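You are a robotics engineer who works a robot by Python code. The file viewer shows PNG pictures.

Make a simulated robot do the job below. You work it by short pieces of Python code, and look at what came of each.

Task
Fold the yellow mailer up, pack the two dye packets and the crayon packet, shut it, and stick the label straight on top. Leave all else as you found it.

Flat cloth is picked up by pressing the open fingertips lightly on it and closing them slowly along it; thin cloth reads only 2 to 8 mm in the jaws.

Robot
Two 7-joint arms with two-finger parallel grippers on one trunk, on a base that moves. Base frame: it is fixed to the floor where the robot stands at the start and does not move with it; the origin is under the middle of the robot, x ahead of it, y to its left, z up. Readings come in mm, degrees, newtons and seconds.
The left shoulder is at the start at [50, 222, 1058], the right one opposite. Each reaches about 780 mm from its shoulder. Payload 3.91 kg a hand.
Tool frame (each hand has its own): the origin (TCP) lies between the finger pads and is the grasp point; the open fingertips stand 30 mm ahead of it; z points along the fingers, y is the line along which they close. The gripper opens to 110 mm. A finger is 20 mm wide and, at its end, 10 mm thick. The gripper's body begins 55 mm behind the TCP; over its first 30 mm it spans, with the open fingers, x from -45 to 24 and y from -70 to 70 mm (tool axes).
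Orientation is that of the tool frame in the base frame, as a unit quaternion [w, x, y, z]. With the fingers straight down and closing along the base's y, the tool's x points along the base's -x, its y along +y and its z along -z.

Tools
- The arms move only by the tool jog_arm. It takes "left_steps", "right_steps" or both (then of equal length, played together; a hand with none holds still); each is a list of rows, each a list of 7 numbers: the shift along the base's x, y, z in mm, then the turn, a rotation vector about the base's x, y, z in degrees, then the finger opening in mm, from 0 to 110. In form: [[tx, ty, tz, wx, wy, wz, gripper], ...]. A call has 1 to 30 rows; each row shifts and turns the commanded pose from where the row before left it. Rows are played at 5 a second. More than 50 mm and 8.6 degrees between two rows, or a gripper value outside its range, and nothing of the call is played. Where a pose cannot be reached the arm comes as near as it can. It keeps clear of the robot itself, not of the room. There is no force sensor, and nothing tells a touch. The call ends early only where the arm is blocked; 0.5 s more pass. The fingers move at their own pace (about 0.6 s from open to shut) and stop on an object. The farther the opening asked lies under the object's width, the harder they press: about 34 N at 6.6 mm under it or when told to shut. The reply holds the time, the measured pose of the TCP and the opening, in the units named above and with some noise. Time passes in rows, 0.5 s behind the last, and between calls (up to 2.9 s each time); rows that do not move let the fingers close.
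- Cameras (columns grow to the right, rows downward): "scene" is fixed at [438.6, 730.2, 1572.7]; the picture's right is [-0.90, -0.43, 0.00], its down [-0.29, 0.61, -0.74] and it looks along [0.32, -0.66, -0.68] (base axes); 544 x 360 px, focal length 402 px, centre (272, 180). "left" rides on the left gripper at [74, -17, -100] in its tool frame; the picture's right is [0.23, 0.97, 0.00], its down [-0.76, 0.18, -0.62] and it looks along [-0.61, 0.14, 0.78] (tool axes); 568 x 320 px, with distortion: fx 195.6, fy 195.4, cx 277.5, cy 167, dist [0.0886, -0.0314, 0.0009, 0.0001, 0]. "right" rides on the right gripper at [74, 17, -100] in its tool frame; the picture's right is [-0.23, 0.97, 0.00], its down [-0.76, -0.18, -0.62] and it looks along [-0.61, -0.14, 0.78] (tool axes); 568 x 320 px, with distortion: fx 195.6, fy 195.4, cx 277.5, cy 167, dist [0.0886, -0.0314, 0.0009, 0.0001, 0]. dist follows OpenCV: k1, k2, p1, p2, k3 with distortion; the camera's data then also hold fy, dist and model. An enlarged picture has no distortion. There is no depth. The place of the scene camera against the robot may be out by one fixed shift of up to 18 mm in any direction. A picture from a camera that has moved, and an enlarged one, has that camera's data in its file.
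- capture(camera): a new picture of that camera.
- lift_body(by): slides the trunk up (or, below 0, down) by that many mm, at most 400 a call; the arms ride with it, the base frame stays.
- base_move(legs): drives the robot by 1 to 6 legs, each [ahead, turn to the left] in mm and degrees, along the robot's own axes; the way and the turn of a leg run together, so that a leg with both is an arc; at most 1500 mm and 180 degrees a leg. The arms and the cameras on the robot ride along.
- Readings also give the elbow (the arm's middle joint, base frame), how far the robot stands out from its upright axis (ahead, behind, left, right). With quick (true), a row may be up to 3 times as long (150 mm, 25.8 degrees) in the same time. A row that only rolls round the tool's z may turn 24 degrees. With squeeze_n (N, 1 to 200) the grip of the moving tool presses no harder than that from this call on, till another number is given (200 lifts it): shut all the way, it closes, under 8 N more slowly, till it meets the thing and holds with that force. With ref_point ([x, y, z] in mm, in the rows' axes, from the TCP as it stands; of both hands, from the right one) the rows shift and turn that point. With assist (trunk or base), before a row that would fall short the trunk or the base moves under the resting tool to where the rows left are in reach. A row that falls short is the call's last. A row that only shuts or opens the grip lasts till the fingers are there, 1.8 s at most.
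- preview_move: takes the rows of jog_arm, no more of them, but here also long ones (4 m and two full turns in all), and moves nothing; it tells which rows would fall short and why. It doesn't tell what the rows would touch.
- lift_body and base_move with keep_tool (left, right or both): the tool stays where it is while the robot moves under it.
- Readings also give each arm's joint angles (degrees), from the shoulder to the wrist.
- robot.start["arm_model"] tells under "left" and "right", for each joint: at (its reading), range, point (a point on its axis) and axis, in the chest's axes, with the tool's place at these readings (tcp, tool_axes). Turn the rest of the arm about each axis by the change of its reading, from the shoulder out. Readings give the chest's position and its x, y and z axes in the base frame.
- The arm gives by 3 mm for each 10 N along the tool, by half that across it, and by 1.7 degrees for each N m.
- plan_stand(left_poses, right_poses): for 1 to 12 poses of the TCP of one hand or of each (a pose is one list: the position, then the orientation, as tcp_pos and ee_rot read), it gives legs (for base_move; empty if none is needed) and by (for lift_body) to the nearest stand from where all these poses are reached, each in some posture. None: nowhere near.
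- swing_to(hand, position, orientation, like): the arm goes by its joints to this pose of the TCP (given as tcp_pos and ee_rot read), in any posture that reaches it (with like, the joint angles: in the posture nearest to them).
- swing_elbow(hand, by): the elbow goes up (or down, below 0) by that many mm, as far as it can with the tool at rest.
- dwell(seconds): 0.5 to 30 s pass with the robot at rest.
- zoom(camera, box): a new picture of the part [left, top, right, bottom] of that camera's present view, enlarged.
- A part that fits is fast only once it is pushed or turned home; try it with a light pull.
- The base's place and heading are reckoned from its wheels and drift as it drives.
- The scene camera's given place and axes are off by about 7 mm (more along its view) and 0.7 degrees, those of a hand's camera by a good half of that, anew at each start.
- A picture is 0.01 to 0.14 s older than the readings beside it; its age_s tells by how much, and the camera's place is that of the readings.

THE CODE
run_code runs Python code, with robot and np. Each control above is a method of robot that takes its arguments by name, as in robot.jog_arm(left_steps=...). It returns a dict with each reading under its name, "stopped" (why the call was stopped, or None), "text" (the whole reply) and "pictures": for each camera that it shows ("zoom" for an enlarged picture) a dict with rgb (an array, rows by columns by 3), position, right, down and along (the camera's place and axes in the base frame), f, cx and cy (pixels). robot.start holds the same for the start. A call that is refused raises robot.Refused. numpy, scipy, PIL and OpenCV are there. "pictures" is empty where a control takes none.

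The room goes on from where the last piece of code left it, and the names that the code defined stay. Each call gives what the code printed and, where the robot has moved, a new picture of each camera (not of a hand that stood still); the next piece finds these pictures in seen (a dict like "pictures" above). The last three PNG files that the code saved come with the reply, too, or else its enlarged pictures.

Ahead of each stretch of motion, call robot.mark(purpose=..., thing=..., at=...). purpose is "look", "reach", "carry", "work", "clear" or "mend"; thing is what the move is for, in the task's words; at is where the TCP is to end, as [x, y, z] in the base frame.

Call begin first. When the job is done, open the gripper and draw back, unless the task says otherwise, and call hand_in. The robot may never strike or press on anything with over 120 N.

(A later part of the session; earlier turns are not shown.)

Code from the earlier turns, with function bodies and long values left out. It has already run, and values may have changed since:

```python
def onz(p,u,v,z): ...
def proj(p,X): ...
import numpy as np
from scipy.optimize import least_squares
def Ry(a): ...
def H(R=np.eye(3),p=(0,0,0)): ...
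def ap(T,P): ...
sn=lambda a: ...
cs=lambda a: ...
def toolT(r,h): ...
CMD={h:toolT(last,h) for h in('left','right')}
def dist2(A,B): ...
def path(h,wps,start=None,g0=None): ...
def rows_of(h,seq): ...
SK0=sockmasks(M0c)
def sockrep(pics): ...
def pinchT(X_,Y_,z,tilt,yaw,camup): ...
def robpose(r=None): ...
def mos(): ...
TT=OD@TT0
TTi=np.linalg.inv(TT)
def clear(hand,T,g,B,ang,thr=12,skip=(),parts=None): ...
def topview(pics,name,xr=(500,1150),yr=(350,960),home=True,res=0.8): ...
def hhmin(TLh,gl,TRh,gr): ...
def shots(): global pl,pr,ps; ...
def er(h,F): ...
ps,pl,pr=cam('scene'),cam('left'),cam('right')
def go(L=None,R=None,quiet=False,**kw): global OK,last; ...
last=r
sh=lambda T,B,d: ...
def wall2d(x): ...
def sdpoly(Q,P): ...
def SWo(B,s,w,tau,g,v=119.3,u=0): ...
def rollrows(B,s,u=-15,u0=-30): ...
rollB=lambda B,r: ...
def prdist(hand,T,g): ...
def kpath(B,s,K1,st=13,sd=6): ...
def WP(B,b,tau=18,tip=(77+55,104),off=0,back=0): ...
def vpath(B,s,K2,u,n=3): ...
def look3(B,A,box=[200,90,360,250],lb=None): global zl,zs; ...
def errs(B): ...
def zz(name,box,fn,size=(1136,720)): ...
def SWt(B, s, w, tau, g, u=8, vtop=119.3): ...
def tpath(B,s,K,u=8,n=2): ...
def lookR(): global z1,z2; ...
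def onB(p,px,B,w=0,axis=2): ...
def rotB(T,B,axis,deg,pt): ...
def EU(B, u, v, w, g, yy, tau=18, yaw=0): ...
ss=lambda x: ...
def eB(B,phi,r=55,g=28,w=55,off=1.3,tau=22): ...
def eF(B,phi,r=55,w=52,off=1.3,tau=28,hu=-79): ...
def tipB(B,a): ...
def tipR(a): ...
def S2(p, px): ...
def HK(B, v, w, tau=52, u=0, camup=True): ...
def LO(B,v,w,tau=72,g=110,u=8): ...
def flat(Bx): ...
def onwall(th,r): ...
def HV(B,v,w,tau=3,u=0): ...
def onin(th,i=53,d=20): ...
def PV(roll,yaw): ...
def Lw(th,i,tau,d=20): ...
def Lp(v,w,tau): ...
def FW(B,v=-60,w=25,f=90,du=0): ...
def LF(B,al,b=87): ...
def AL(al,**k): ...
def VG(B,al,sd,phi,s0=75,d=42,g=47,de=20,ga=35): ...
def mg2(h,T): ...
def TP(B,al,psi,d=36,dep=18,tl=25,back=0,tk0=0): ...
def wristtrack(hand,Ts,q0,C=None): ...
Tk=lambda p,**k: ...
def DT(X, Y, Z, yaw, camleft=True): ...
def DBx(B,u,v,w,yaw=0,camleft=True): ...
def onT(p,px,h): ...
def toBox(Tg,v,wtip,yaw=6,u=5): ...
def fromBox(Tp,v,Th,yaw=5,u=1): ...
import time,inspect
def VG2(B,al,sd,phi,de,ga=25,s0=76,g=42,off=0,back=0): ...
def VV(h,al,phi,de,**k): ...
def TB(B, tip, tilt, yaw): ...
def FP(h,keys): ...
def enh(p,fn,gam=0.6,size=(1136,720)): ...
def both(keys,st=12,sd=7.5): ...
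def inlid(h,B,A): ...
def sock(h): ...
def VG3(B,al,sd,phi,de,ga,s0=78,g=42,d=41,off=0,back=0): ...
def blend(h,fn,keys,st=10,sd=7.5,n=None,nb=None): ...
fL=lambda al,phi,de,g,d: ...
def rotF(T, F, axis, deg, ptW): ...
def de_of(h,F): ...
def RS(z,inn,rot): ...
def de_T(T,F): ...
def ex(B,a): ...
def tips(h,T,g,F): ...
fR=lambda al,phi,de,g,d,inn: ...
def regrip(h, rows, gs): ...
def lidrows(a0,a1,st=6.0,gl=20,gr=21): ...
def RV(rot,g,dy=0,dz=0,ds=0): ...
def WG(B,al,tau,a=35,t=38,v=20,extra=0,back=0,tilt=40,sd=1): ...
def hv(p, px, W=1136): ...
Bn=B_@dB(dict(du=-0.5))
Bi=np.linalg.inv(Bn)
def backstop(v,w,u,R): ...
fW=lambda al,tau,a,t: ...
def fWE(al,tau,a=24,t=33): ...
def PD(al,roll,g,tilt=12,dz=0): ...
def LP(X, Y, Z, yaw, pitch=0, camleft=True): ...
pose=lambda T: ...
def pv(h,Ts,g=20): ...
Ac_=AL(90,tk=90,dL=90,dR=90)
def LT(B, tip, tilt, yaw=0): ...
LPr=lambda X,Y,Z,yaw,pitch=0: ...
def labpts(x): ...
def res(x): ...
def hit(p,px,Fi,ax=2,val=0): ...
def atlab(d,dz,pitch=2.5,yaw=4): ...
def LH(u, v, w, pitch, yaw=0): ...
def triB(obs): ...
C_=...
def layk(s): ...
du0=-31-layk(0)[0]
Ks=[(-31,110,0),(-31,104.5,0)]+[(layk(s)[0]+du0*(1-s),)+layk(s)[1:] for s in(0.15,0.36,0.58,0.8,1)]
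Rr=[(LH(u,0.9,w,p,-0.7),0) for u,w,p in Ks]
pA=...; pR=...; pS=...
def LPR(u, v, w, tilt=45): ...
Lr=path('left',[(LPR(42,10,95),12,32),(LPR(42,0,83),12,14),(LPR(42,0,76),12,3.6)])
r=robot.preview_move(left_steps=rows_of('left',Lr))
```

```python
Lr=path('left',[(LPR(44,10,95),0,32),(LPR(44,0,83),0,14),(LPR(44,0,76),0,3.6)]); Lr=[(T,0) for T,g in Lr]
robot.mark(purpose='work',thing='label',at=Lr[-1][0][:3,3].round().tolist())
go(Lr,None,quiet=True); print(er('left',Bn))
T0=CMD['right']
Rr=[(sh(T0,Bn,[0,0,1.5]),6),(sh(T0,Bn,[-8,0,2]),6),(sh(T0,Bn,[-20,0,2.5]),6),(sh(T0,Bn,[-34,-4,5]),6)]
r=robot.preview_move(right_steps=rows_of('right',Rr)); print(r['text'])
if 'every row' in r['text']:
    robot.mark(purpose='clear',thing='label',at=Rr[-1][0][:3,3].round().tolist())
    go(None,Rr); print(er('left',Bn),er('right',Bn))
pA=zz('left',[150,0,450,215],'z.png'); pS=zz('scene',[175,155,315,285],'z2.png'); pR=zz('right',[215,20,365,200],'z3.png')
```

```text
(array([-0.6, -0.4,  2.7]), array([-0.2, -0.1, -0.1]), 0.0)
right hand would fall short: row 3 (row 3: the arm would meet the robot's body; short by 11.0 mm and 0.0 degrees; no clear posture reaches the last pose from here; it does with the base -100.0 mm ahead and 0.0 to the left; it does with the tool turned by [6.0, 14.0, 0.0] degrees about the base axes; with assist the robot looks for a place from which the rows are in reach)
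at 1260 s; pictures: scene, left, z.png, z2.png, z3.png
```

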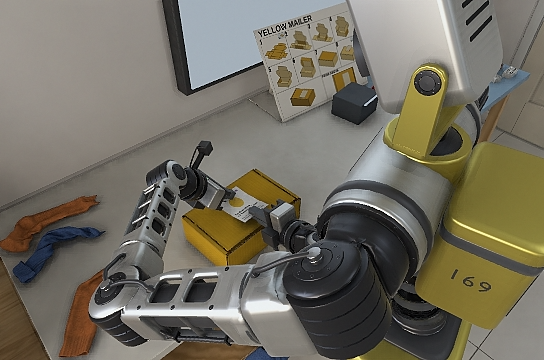

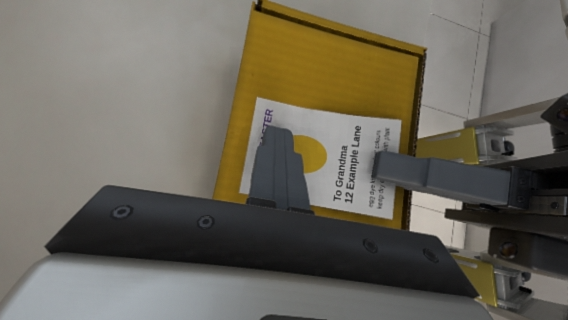

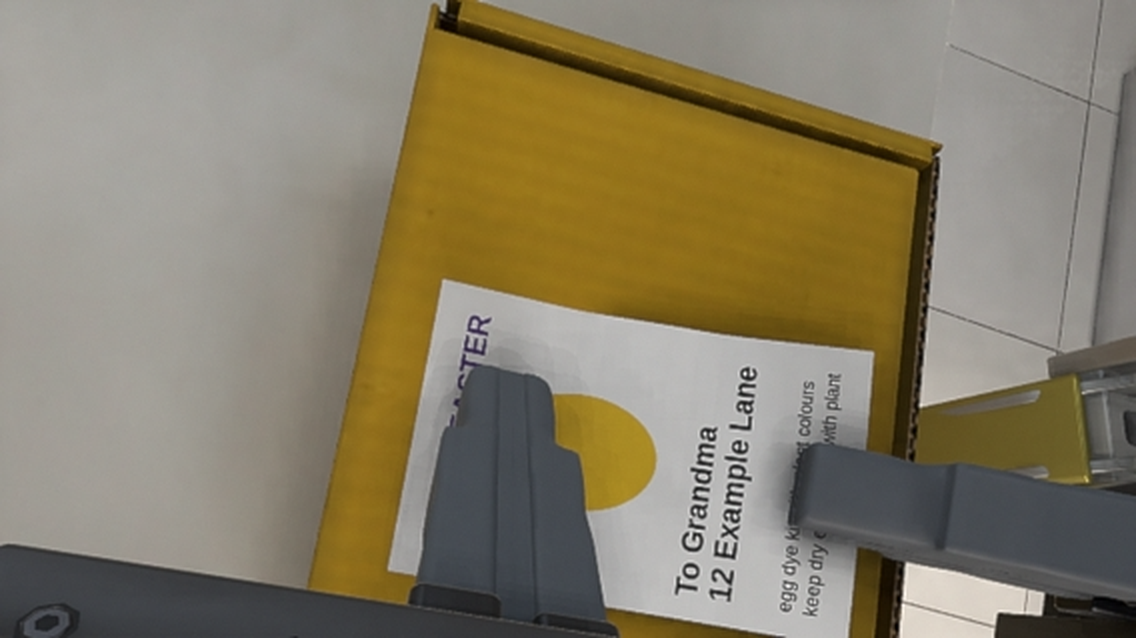

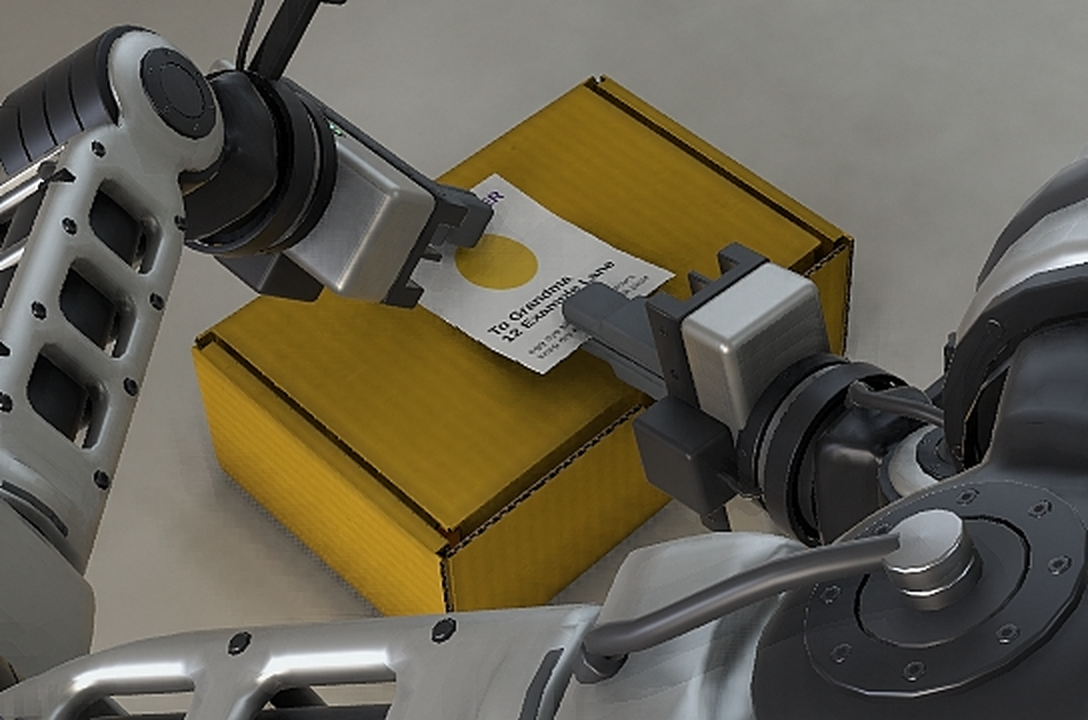

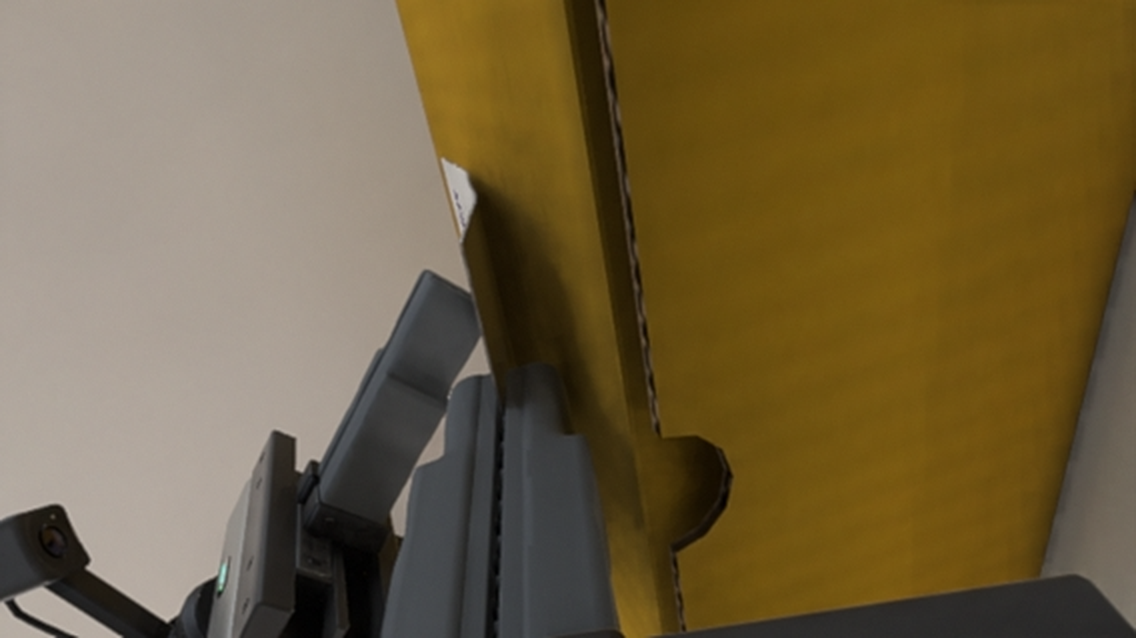

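```python
tipR=ap(T0,(0,0,30))
def RW(du,dv,dw,yaw): return sh(rotF(T0,Bn,2,yaw,tipR),Bn,[du,dv,dw])
Rr=[(RW(0,0,1.5,0),6),(RW(-5,-5,2,3),6),(RW(-13,-16,2.5,8),6),(RW(-23,-32,3,14),6),(RW(-32,-60,9,20),6),(RW(-38,-100,22,26),6),(RW(-40,-140,32,30),6)]
print([clear('right',T,g,Bn,Ac_,6) for T,g in Rr])
r=robot.preview_move(right_steps=rows_of('right',Rr)); print(r['text'])
if 'every row' in r['text']:
    robot.mark(purpose='clear',thing='label',at=Rr[-1][0][:3,3].round().tolist())
    go(None,Rr); print(er('left',Bn),er('right',Bn))
    pA=zz('left',[150,0,450,215],'z.png'); pS=zz('scene',[175,155,315,285],'z2.png')
```

```text
[[('f+', 'lid', 1), ('f+', 'tk', 5)], [('f+', 'lid', 1), ('f+', 'tk', 4)], [('f+', 'F', 5), ('f+', 'lid', 2)], [('f+', 'lid', 2), ('f+', 'tk', 4)], [], [], []]
right hand would fall short: row 4, 5, 6, 7 (row 4: the arm would meet the robot's body; short by 21.0 mm and 6.0 degrees; another posture of the arm reaches the last pose; with assist the robot looks for a place from which the rows are in reach)
at 1260 s; pictures: scene
```

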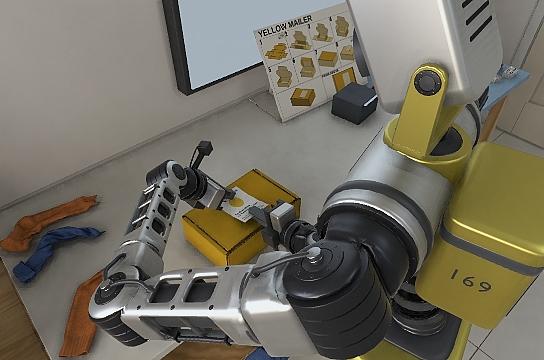

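```python
def RW(du,dv,dw,yaw,pitch=0): return sh(rotF(rotF(T0,Bn,1,pitch,tipR),Bn,2,yaw,tipR),Bn,[du,dv,dw])
V={'side':[(0,0,1.5,0),(-3,-8,2,0),(-6,-25,2,0),(-8,-45,2,0),(-8,-70,4,0),(-6,-105,16,0),(0,-140,30,0)],
'sideyaw':[(0,0,1.5,0),(-3,-8,2,3),(-6,-25,2,8),(-8,-45,2,13),(-8,-70,4,18),(-6,-105,16,22),(0,-140,30,25)],
'backpitch':[(0,0,1.5,0,0),(-5,-2,1.5,0,6),(-12,-6,1.5,1,13),(-21,-14,1.5,3,20),(-26,-35,6,5,27),(-26,-75,18,8,33),(-20,-120,30,10,38)],
'backflat':[(0,0,1.5,0,0),(-5,-2,3,0,-5),(-12,-6,5,1,-10),(-21,-14,6,3,-14),(-26,-35,9,5,-14),(-26,-75,18,8,-14),(-20,-120,30,10,-14)]}
for k,v in V.items():
    r=robot.preview_move(right_steps=rows_of('right',[(RW(*a),6) for a in v])); print(k,r['text'][:220])
```

```text
side right hand would fall short: row 6, 7 (row 6: the arm would meet the robot's body; short by 25.0 mm and 0.0 degrees; the last pose is in reach with the trunk moved by -450.0 mm; with assist the robot looks for a place fr
sideyaw right hand would fall short: row 4, 5, 6, 7 (row 4: the arm would meet the robot's body; short by 12.0 mm and 2.0 degrees; another posture of the arm reaches the last pose; with assist the robot looks for a place from wh
backpitch right hand would fall short: row 7 (row 7: joint 4 at its end (1 is at the shoulder); short by 46.0 mm and 5.0 degrees; the last pose is in reach with the trunk moved by -300.0 mm; with assist the robot looks for a place
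backflat right hand would fall short: row 4, 5, 6, 7 (row 4: the arm would meet the robot's body; short by 12.0 mm and 4.0 degrees; no clear posture reaches the last pose from here; it does with the base -100.0 mm ahead and 0.0 t
at 1260 s; pictures: scene
```

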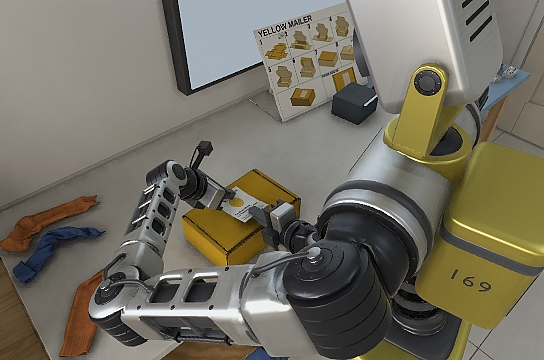

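```python
v=[(0,0,1.5,0,0),(-5,-1,1.5,0,5),(-12,-3,1.5,1,12),(-21,-10,1.5,3,20),(-25,-32,7,5,27),(-20,-68,20,7,31),(-8,-105,34,8,33)]
Rr=[(RW(*a),6) for a in v]; print([clear('right',T,g,Bn,Ac_,4) for T,g in Rr])
r=robot.preview_move(right_steps=rows_of('right',Rr)); print(r['text'])
if 'every row' in r['text']:
    robot.mark(purpose='clear',thing='label',at=Rr[-1][0][:3,3].round().tolist())
    go(None,Rr); print(er('left',Bn),er('right',Bn))
    pA=zz('left',[150,0,450,215],'z.png'); pS=zz('scene',[175,155,315,285],'z2.png')
```

```text
[[('f+', 'lid', 1)], [('f+', 'lid', 1)], [('f+', 'lid', 2)], [('f+', 'lid', 2)], [], [], []]
right hand would fall short: row 7 (row 7: joint 4 at its end (1 is at the shoulder); short by 29.0 mm and 2.0 degrees; the last pose is in reach with the trunk moved by -300.0 mm; with assist the robot looks for a place from which the rows are in reach)
at 1260 s; pictures: scene
```

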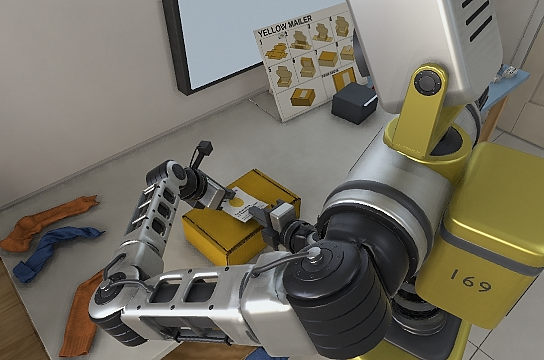

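```python
Rr=Rr[:6]
r=robot.preview_move(right_steps=rows_of('right',Rr)); print(r['text'])
if 'every row' in r['text']:
    robot.mark(purpose='clear',thing='label',at=Rr[-1][0][:3,3].round().tolist())
    go(None,Rr); print(er('left',Bn),er('right',Bn))
    pA=zz('left',[150,0,450,215],'z.png'); pS=zz('scene',[175,155,315,285],'z2.png')
```

```text
every row is in reach
left tcp [838.6 182.7 909.6] err [-0.6 -0.6  2.7] rot err [-0.1 -0.1  0.1] grip 0.0 q [60.1, 18.9, -79.1, 79.2, 98.0, -54.5, 124.5]
right tcp [699.7 141.4 934.2] err [-1.4  0.5 -0.6] rot err [ 0.3 -0.3  0.3] grip 5.8 q [5.3, 27.6, -56.8, 142.5, -22.3, -105.2, -31.5]
t 1262.2 chest [408.5, 302.4, 1216.7] stopped None
(array([-0.4, -0.7,  2.7]), array([-0.1, -0.1,  0.1]), 0.0) (array([-1.5,  0. , -0.6]), array([ 0.4, -0.2,  0.3]), 5.8)
at 1262 s; pictures: scene, right, z.png, z2.png
```

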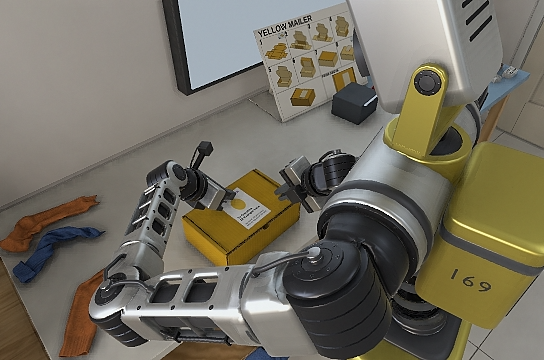

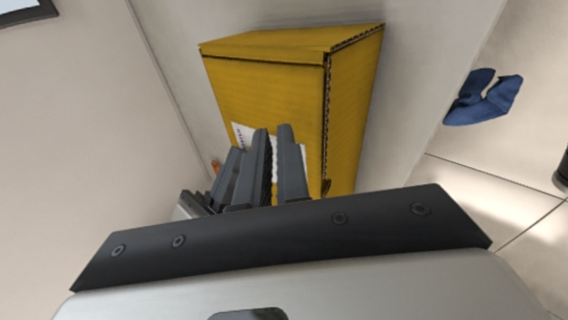

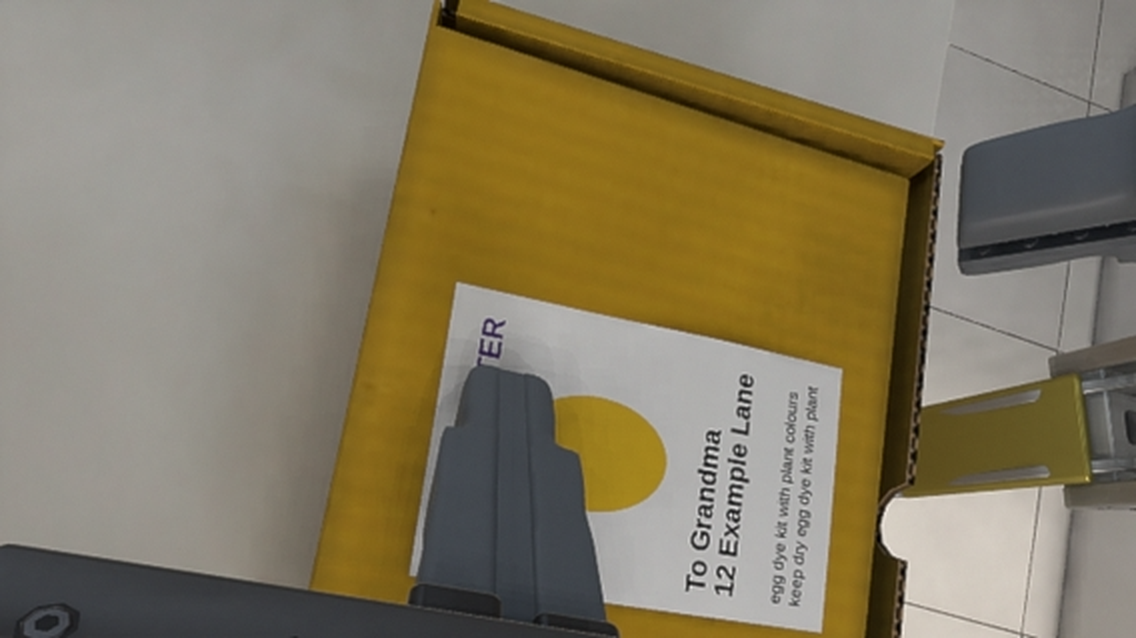

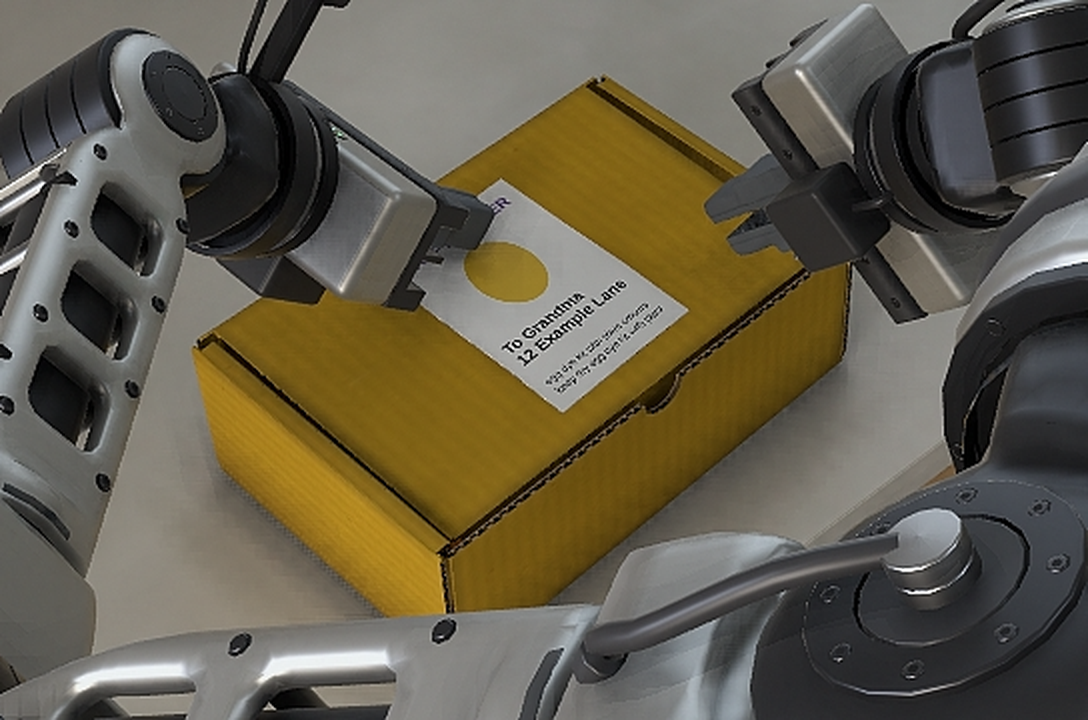

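```python
print('label',triB([(pA,(457,282)),(pS,(500,178))]),triB([(pA,(842,369)),(pS,(690,312))]),triB([(pA,(822,632)),(pS,(563,412))]))
print('lid',triB([(pA,(440,24)),(pS,(586,85))]),'walltop',triB([(pA,(943,144)),(pS,(853,240))]) )
for n,px,w in(('lid br',(440,24),77),('lid fr',(909,179),72),('lid bl edge',(312,585),77),('lid f edge',(868,620),72),('fr',(457,282),76.5),('far edge',(411,575),76.5),('nr',(842,369),72.8),('nl',(822,632),72.8)): print(n,onB(pA,np.array(px)/2,Bn,w).round(1))
pR=zz('right',[185,10,400,210],'z3.png')
```

```text
label (array([ 58.5, -35.7,  78.5]), np.float64(1.3)) (array([-55.8, -39.7,  72.6]), np.float64(0.9)) (array([-57.1,  36.4,  73.7]), np.float64(1.2))
lid (array([  75.8, -106.3,   77.1]), np.float64(2.9)) walltop (array([ -80. , -117.4,   75.4]), np.float64(1.6))
lid br [  75.8 -106.    77. ]
lid fr [ -72.3 -105.3   72. ]
lid bl edge [78.6 45.6 77. ]
lid f edge [-72.1  31.2  72. ]
fr [ 58.5 -36.3  76.5]
far edge [56.2 39.6 76.5]
nr [-55.6 -39.3  72.8]
nl [-57.6  36.7  72.8]
at 1262 s; pictures: z3.png
```

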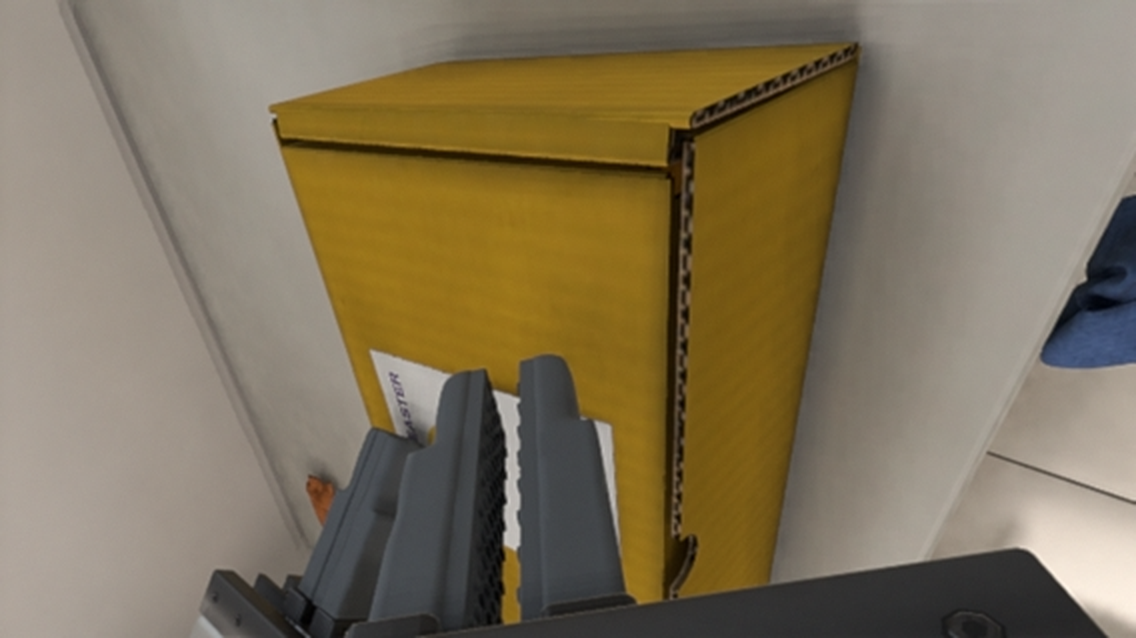

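```python
surf=lambda u:76.2+0.035*u
def dab(u,v,prev,dep=5.0):
    o=[(LPR(prev[0]*0.8+u*0.2,prev[1]*0.8+v*0.2,surf(prev[0])+7),0),(LPR(u,v,surf(u)+6),0),(LPR(u,v,surf(u)-1.5),0),(LPR(u,v,surf(u)-dep),0),(LPR(u,v,surf(u)-dep),0)]
    return o
Lr=dab(1,0,(44,0))
print(min(round(hhmin(LPR(-38,-24,70),0,CMD['right'],6)),999))
robot.mark(purpose='work',thing='label',at=Lr[-1][0][:3,3].round().tolist())
go(Lr,None,quiet=True); print(er('left',Bn),ap(Bi@toolT(last,'left'),(-10,0,30)).round(1))
Lr=dab(-38,0,(1,0))
robot.mark(purpose='work',thing='label',at=Lr[-1][0][:3,3].round().tolist())
go(Lr,None,quiet=True); print(er('left',Bn),ap(Bi@toolT(last,'left'),(-10,0,30)).round(1))
pA=zz('left',[120,0,420,215],'z.png'); pS=zz('scene',[175,155,315,285],'z2.png')
```

```text
28
(array([-2.8, -0.2,  4.9]), array([-0.1, -0.4,  0.2]), 0.0) [-1.6 -0.3 76.1]
(array([-1.6,  0.6,  4.8]), array([-0.2, -0.3,  0.1]), 0.0) [-39.4   0.5  74.8]
at 1264 s; pictures: scene, left, z.png, z2.png
```

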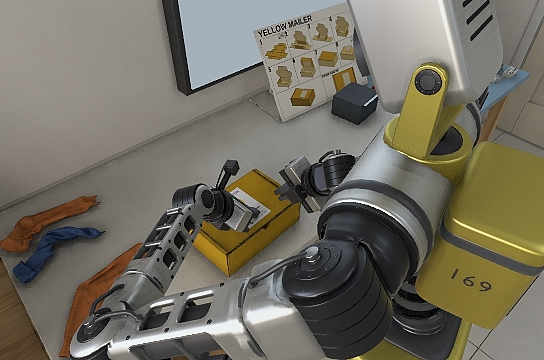

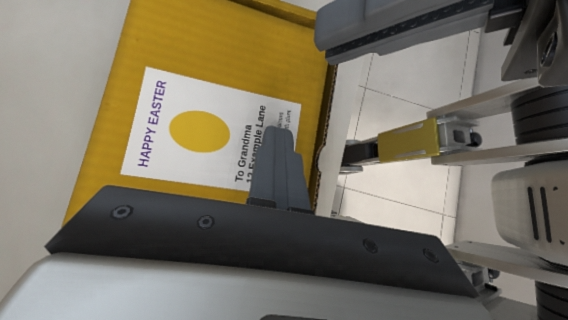

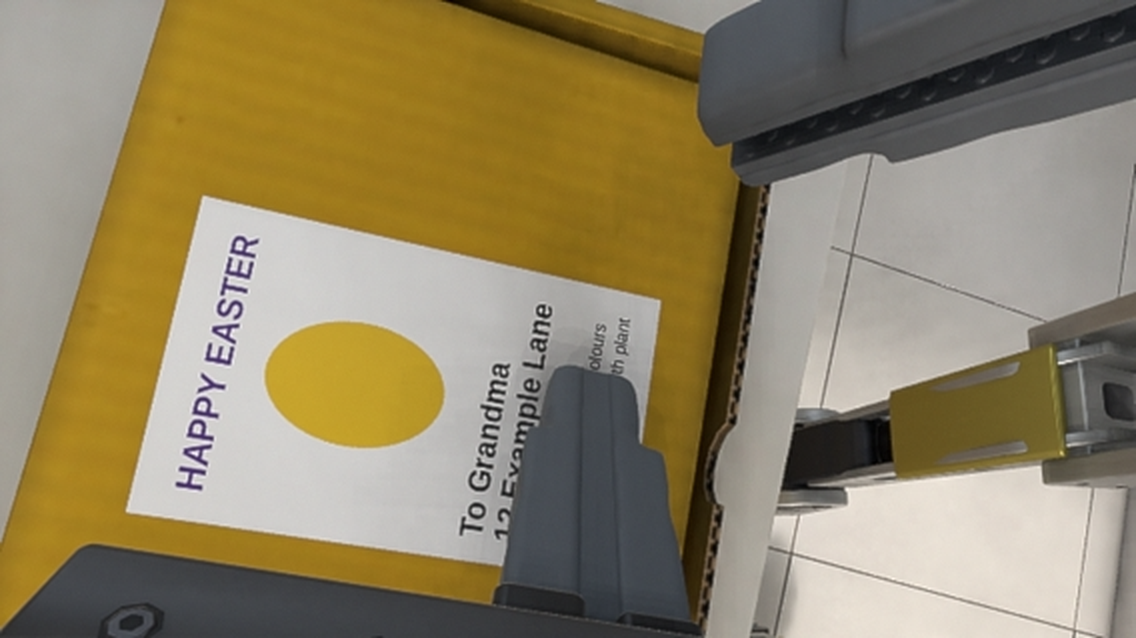

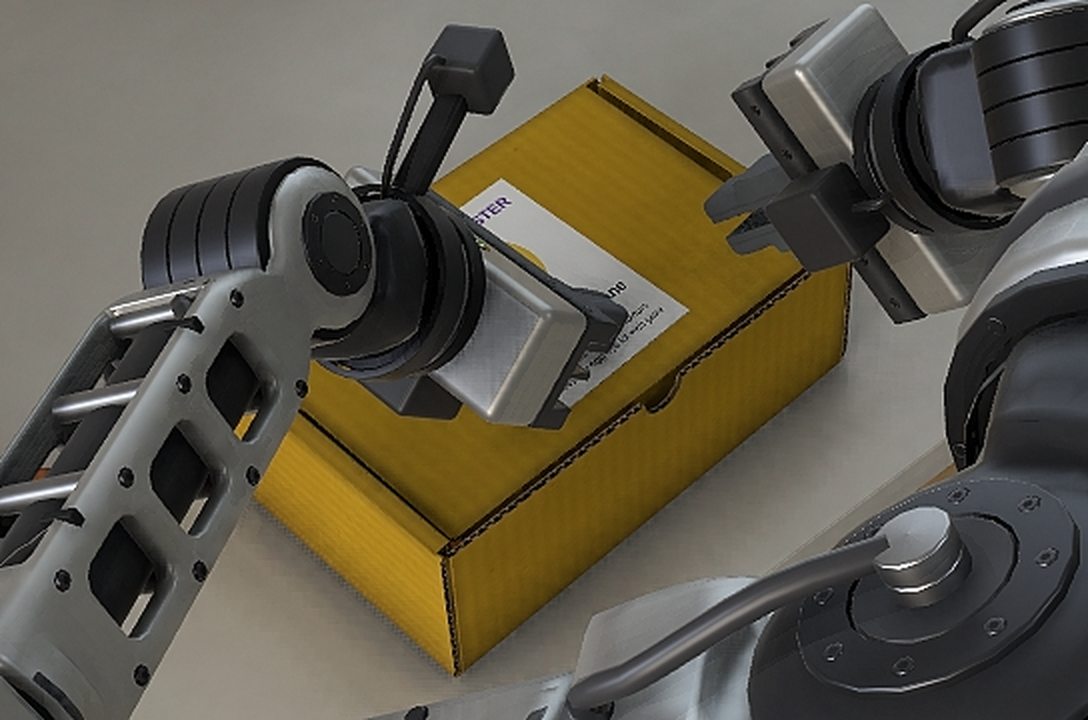

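```python
Lr=[];prev=(-38,0)
for p in[(-39,-24),(1,-23),(41,-22),(40,24),(0,23),(-40,22)]:
    d=dab(*p,prev,dep=4.5)[:4]; Lr+=d; prev=p
Lr+=[Lr[-1],(LPR(-38,26,surf(-40)+10),0),(LPR(-28,50,108),0),(LPR(-10,80,135),0)]
print(max(dist2(a[0],b[0])[0] for a,b in zip(Lr[:-1],Lr[1:])),len(Lr),min(round(hhmin(T,0,CMD['right'],6)) for T,g in Lr))
r=robot.preview_move(left_steps=rows_of('left',Lr)); print(r['text'])
if 'every row' in r['text']:
    robot.mark(purpose='work',thing='label',at=Lr[-5][0][:3,3].round().tolist())
    go(Lr,None)
    pA=zz('left',[150,0,420,215],'z.png'); pS=zz('scene',[175,155,315,285],'z2.png'); pR=zz('right',[185,10,400,210],'z3.png')
```

```text
44.19275958796868 28 25
every row is in reach
left tcp [811.4 278.2 967. ] err [-0.8  2.3  1.1] rot err [-0.  -0.1 -0. ] grip 0.0 q [62.9, 39.5, -76.7, 101.9, 102.2, -57.6, 128.9]
right tcp [700.  141.4 934.1] err [-1.1  0.5 -0.7] rot err [ 0.2 -0.4  0.3] grip 5.8 q [5.3, 27.6, -56.9, 142.4, -22.5, -105.2, -31.4]
t 1270.5 chest [409.8, 302.6, 1215.6] stopped None
at 1270 s; pictures: scene, left, z.png, z2.png, z3.png
```

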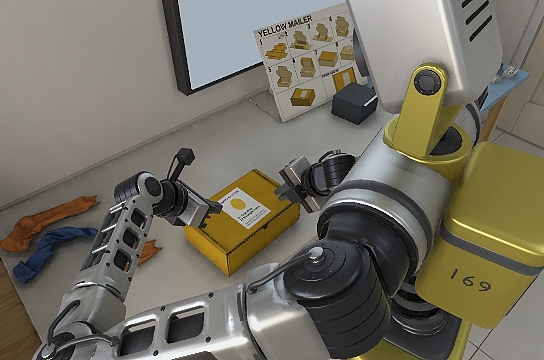

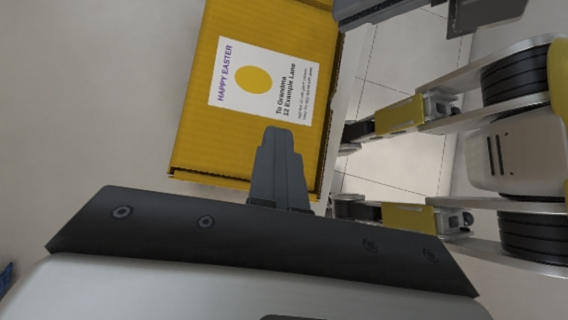

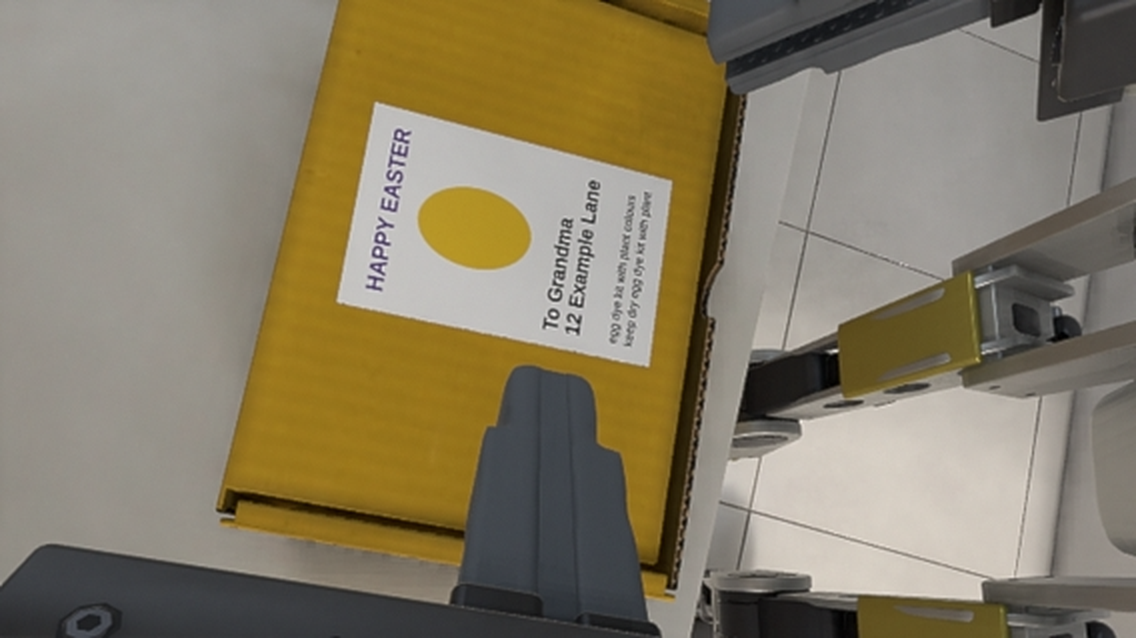

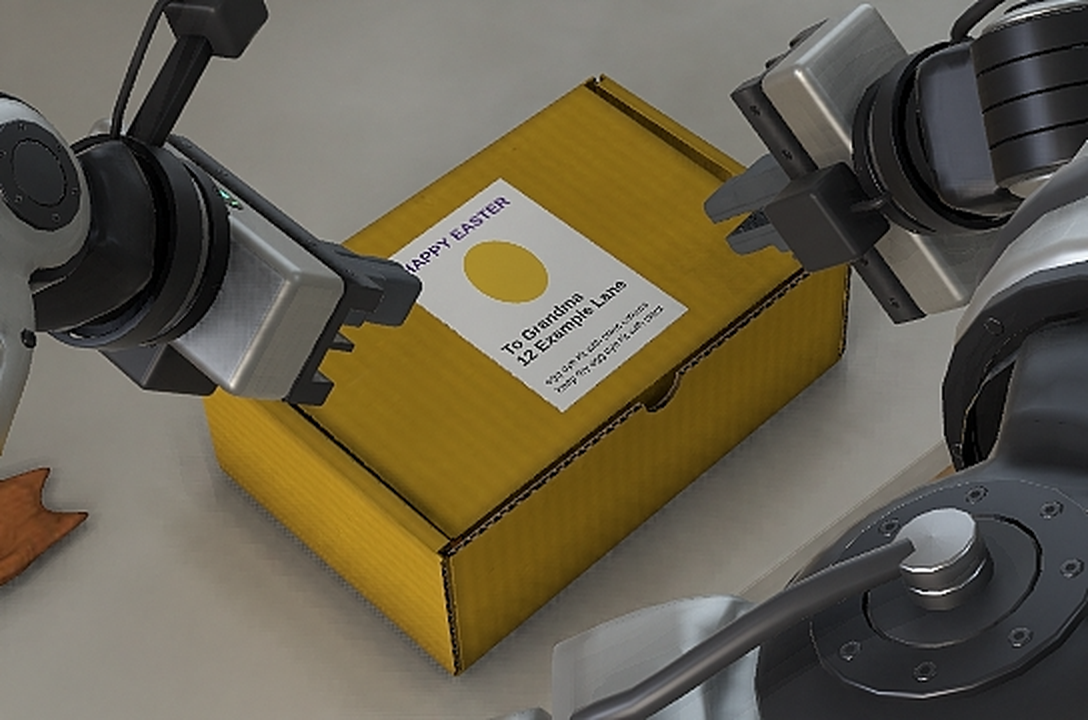

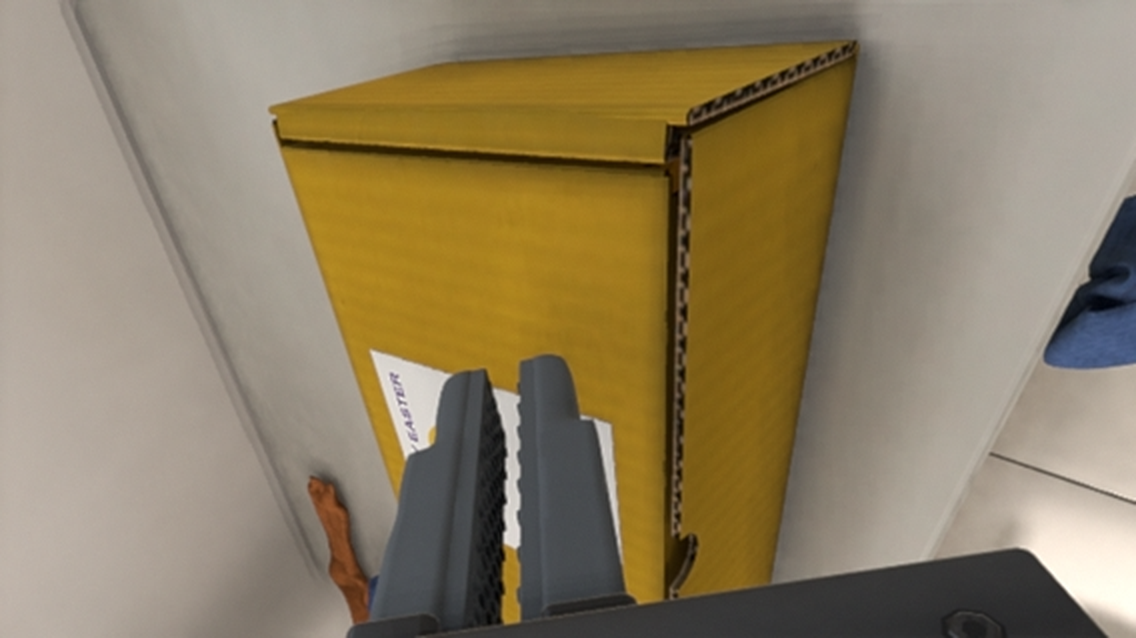

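```python
LIDP=H(Ry(-2.3),(0,0,74.9)); Bl=Bn@LIDP
Q={n:onB(pA,np.array(px)/2,Bl,0)[:2] for n,px in dict(fr=(376,101),fl=(337,302),nl=(649,366),nr=(672,181),b0=(221,488),b1=(339,0),f0=(660,560),f1=(722,90)).items()}
print({k:v.round(1) for k,v in Q.items()})
ang=lambda a,b:round(np.degrees(np.arctan2(*(Q[a]-Q[b])[::-1])),1)
print('label',ang('fr','nr'),ang('fl','nl'),ang('fl','fr')-90,ang('nl','nr')-90,'lid',ang('b0','b1')-90,ang('f0','f1')-90)
print(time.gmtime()[3:5])
```

```text
{'fr': array([ 60.2, -38.5]), 'fl': array([58.2, 38. ]), 'nl': array([-56. ,  34.2]), 'nr': array([-53.9, -41.9]), 'b0': array([ 80.4, 107.9]), 'b1': array([ 80.1, -72.4]), 'f0': array([-71.5, 105.7]), 'f1': array([-69. , -87.1])}
label 1.7 1.9 1.5 1.5999999999999943 lid -0.09999999999999432 0.7999999999999972
(17, 27)
at 1270 s; pictures: none, as the robot has not moved
```

```python
pics=mos(); topview(pics,'t.png'); 
try: sockrep(pics)
except Exception as e: print(e)
for k in SK0: print(k[3],k[0],round(k[1],1),k[2])
shots(); print(robpose(),last['text'])
```

```text
blue was [916.5 790. ] now [919.6 849.7] shift [ 3.1 59.6] 59.7 turn -6.9 area 17687 9840 Y range 743.0 938.0
orange was [1034.   779.8] now [1014.8  827.1] shift [-19.1  47.2] 51.0 turn 1.3 area 19037 14655 Y range 694.0 938.0
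blue [673.1 779.9] -1.6 19273
orange [792.  779.6] -1.7 19753
blue [916.5 790. ] -7.8 17687
orange [1034.   779.8] -4.2 19037
(np.float64(264.67267546606564), np.float64(433.3966399035334), np.float64(15.553414793281853)) t: 1270.5
left_tcp_pos: [811.4, 278.2, 967.0]
left_ee_rot: [-0.309, -0.544, 0.747, -0.226]
left_gripper_width: 0.0
left_joint angles: [62.9, 39.5, -76.7, 101.9, 102.2, -57.6, 128.9]
left_elbow: [721.6, 660.5, 1109.8]
right_tcp_pos: [700.0, 141.4, 934.1]
right_ee_rot: [0.21, -0.581, 0.725, -0.305]
right_gripper_width: 5.8
right_joint angles: [5.3, 27.6, -56.9, 142.4, -22.5, -105.2, -31.4]
right_elbow: [451.7, -52.6, 946.8]
left joints allow a turn about the tool's z of: [300.0, -40.0]
trunk travel left (down, up): [-457.0, 25.0]
robot x, y, heading: [404.3, 305.1, -6.8]
stands out: [480.0, 293.0, 463.0, 415.0]
chest position: [409.8, 302.6, 1215.6]
chest axes: [[0.993, -0.1178, 0.0], [0.1178, 0.993, 0.0001], [0.0, -0.0001, 1.0]]
at 1270 s; pictures: s.png, l.png, r.png
```

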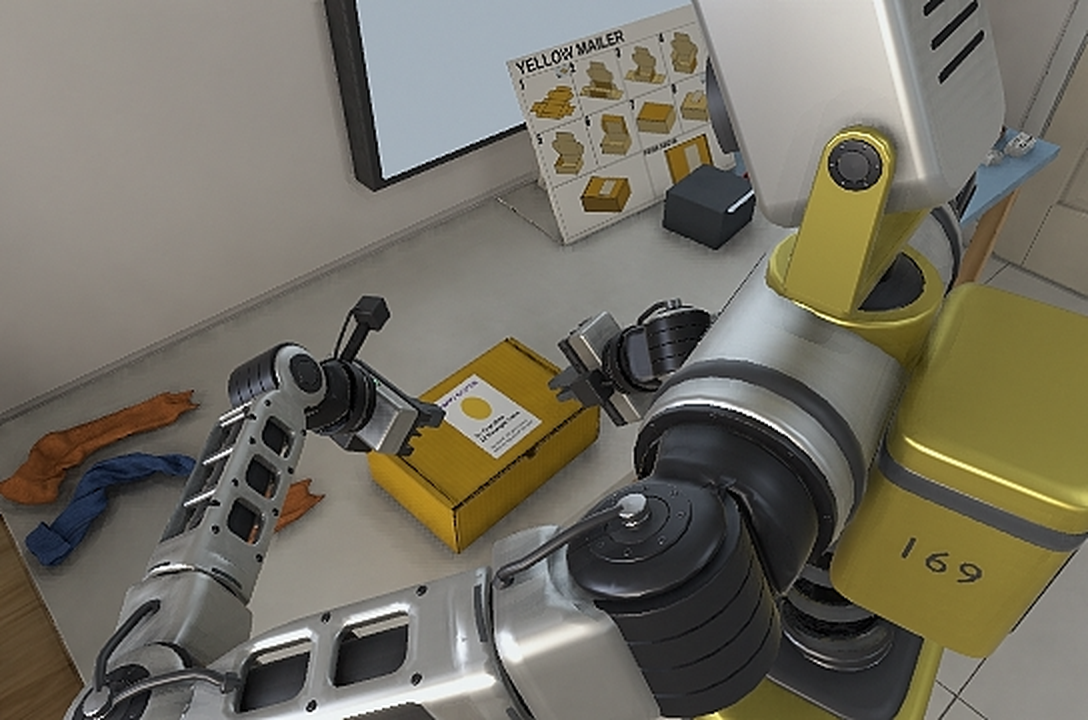

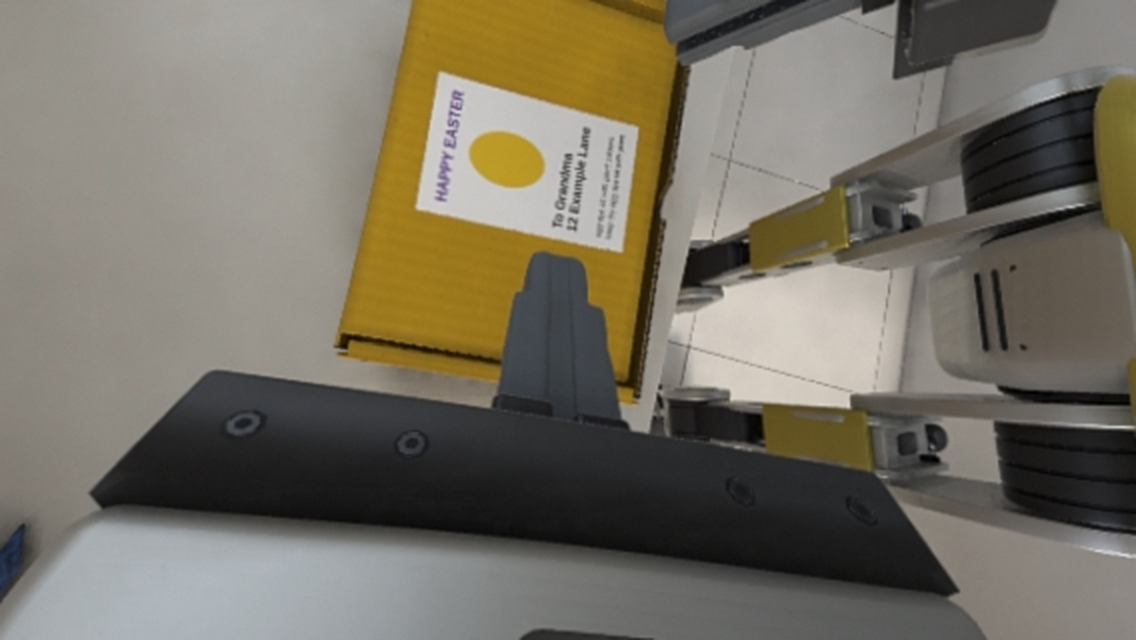

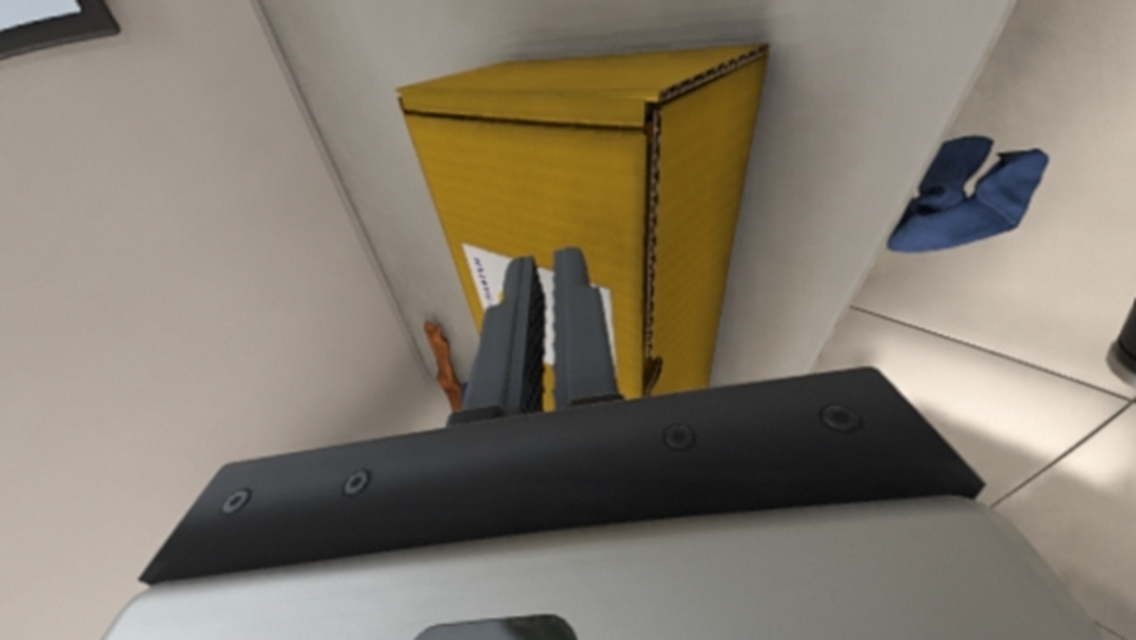

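```python
topview(pics,'t.png')
pF=zz('right',[425,50,568,205],'z.png')
def onF(p,px,h=8): return ap(TTi,onz(p,px[0]/2,px[1]/2,h))[:2].round()
for n,px in dict(a=(945,142),a2=(993,140),b=(1003,154),b2=(1046,152),heel=(1017,225),fold=(890,247),wheel=(1110,365)).items(): print(n,onF(pr,px))
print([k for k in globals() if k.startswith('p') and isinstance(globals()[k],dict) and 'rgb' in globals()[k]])
S=robot.start; print(S['text'] if 'text' in S else S.keys())
```

```text
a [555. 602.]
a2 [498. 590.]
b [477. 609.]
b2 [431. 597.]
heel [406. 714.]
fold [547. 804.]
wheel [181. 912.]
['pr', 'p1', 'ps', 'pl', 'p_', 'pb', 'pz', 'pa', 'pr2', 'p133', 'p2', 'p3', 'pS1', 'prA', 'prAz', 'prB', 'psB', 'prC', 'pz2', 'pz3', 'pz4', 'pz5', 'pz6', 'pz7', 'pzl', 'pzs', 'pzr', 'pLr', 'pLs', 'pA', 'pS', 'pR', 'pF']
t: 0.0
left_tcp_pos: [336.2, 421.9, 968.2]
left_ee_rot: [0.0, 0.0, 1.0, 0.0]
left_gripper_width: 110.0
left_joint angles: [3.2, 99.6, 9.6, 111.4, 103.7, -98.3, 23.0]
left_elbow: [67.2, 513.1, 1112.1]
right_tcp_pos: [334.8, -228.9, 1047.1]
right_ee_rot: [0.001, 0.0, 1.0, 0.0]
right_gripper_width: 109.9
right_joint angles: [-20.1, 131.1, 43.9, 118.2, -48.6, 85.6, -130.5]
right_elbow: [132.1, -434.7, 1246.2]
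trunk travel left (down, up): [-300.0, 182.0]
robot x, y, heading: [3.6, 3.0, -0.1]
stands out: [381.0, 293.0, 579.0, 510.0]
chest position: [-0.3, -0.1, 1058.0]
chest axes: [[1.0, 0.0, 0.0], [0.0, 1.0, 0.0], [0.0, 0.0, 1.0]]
at 1270 s; pictures: t.png, z.png
```

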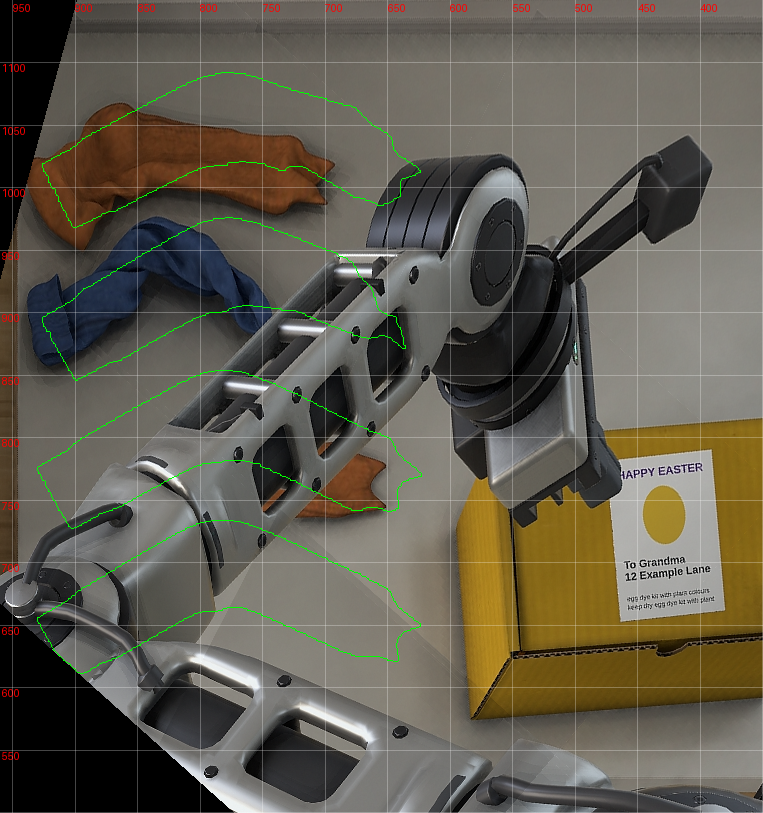

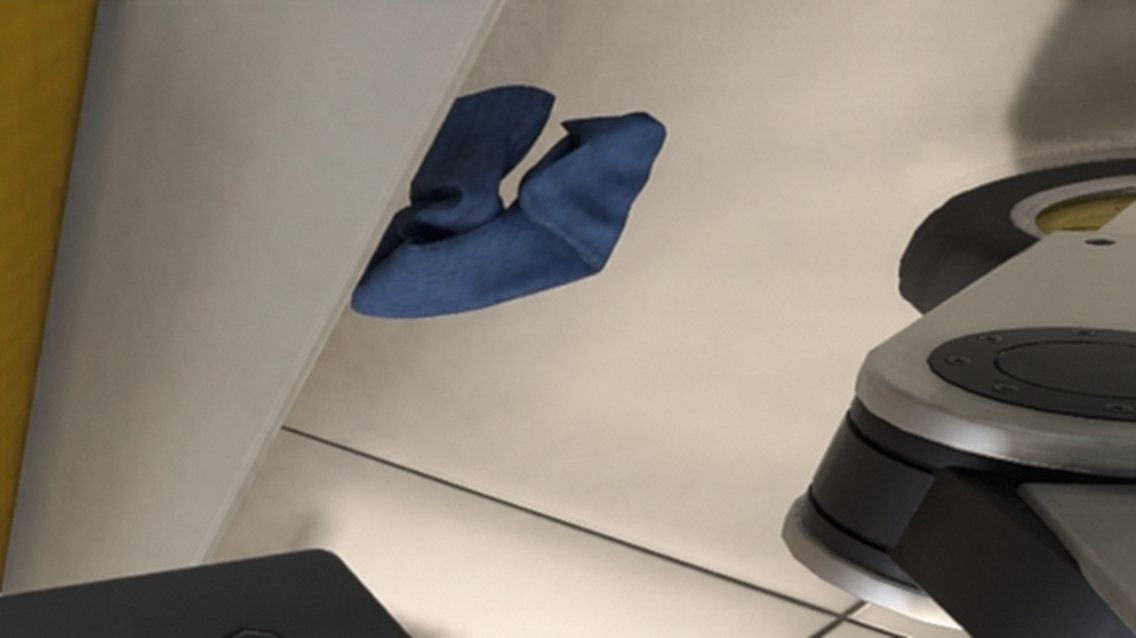

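```python
def onF(p,px,h=8): return onB(p,np.array(px)/2,TT,h)[:2].round()
for n,px in dict(a=(455,100),a2=(555,97),b=(563,123),b2=(660,120),heel=(600,270),fold=(352,305),inner=(508,208)).items(): print(n,onF(pF,px))
print('tyre',onF(pF,(900,275),75),onF(pF,(1000,180),110))
pW=zz('left',[320,80,568,270],'z.png')
for X_,Y_,tl in((490,540,0),(490,540,15),(470,600,15)):
    T=pinchT(X_,Y_,1,tl,0,True); r=robot.plan_stand(left_poses=[pose(T)]); print(X_,Y_,tl,r['text'])
```

```text
a [557. 604.]
a2 [496. 592.]
b [483. 610.]
b2 [431. 598.]
heel [404. 719.]
fold [552. 804.]
inner [484. 683.]
tyre [278. 653.] [286. 576.]
490 540 0 legs: None
by: None
490 540 15 legs: None
by: None
470 600 15 legs: None
by: None
at 1270 s; pictures: scene, z.png
```

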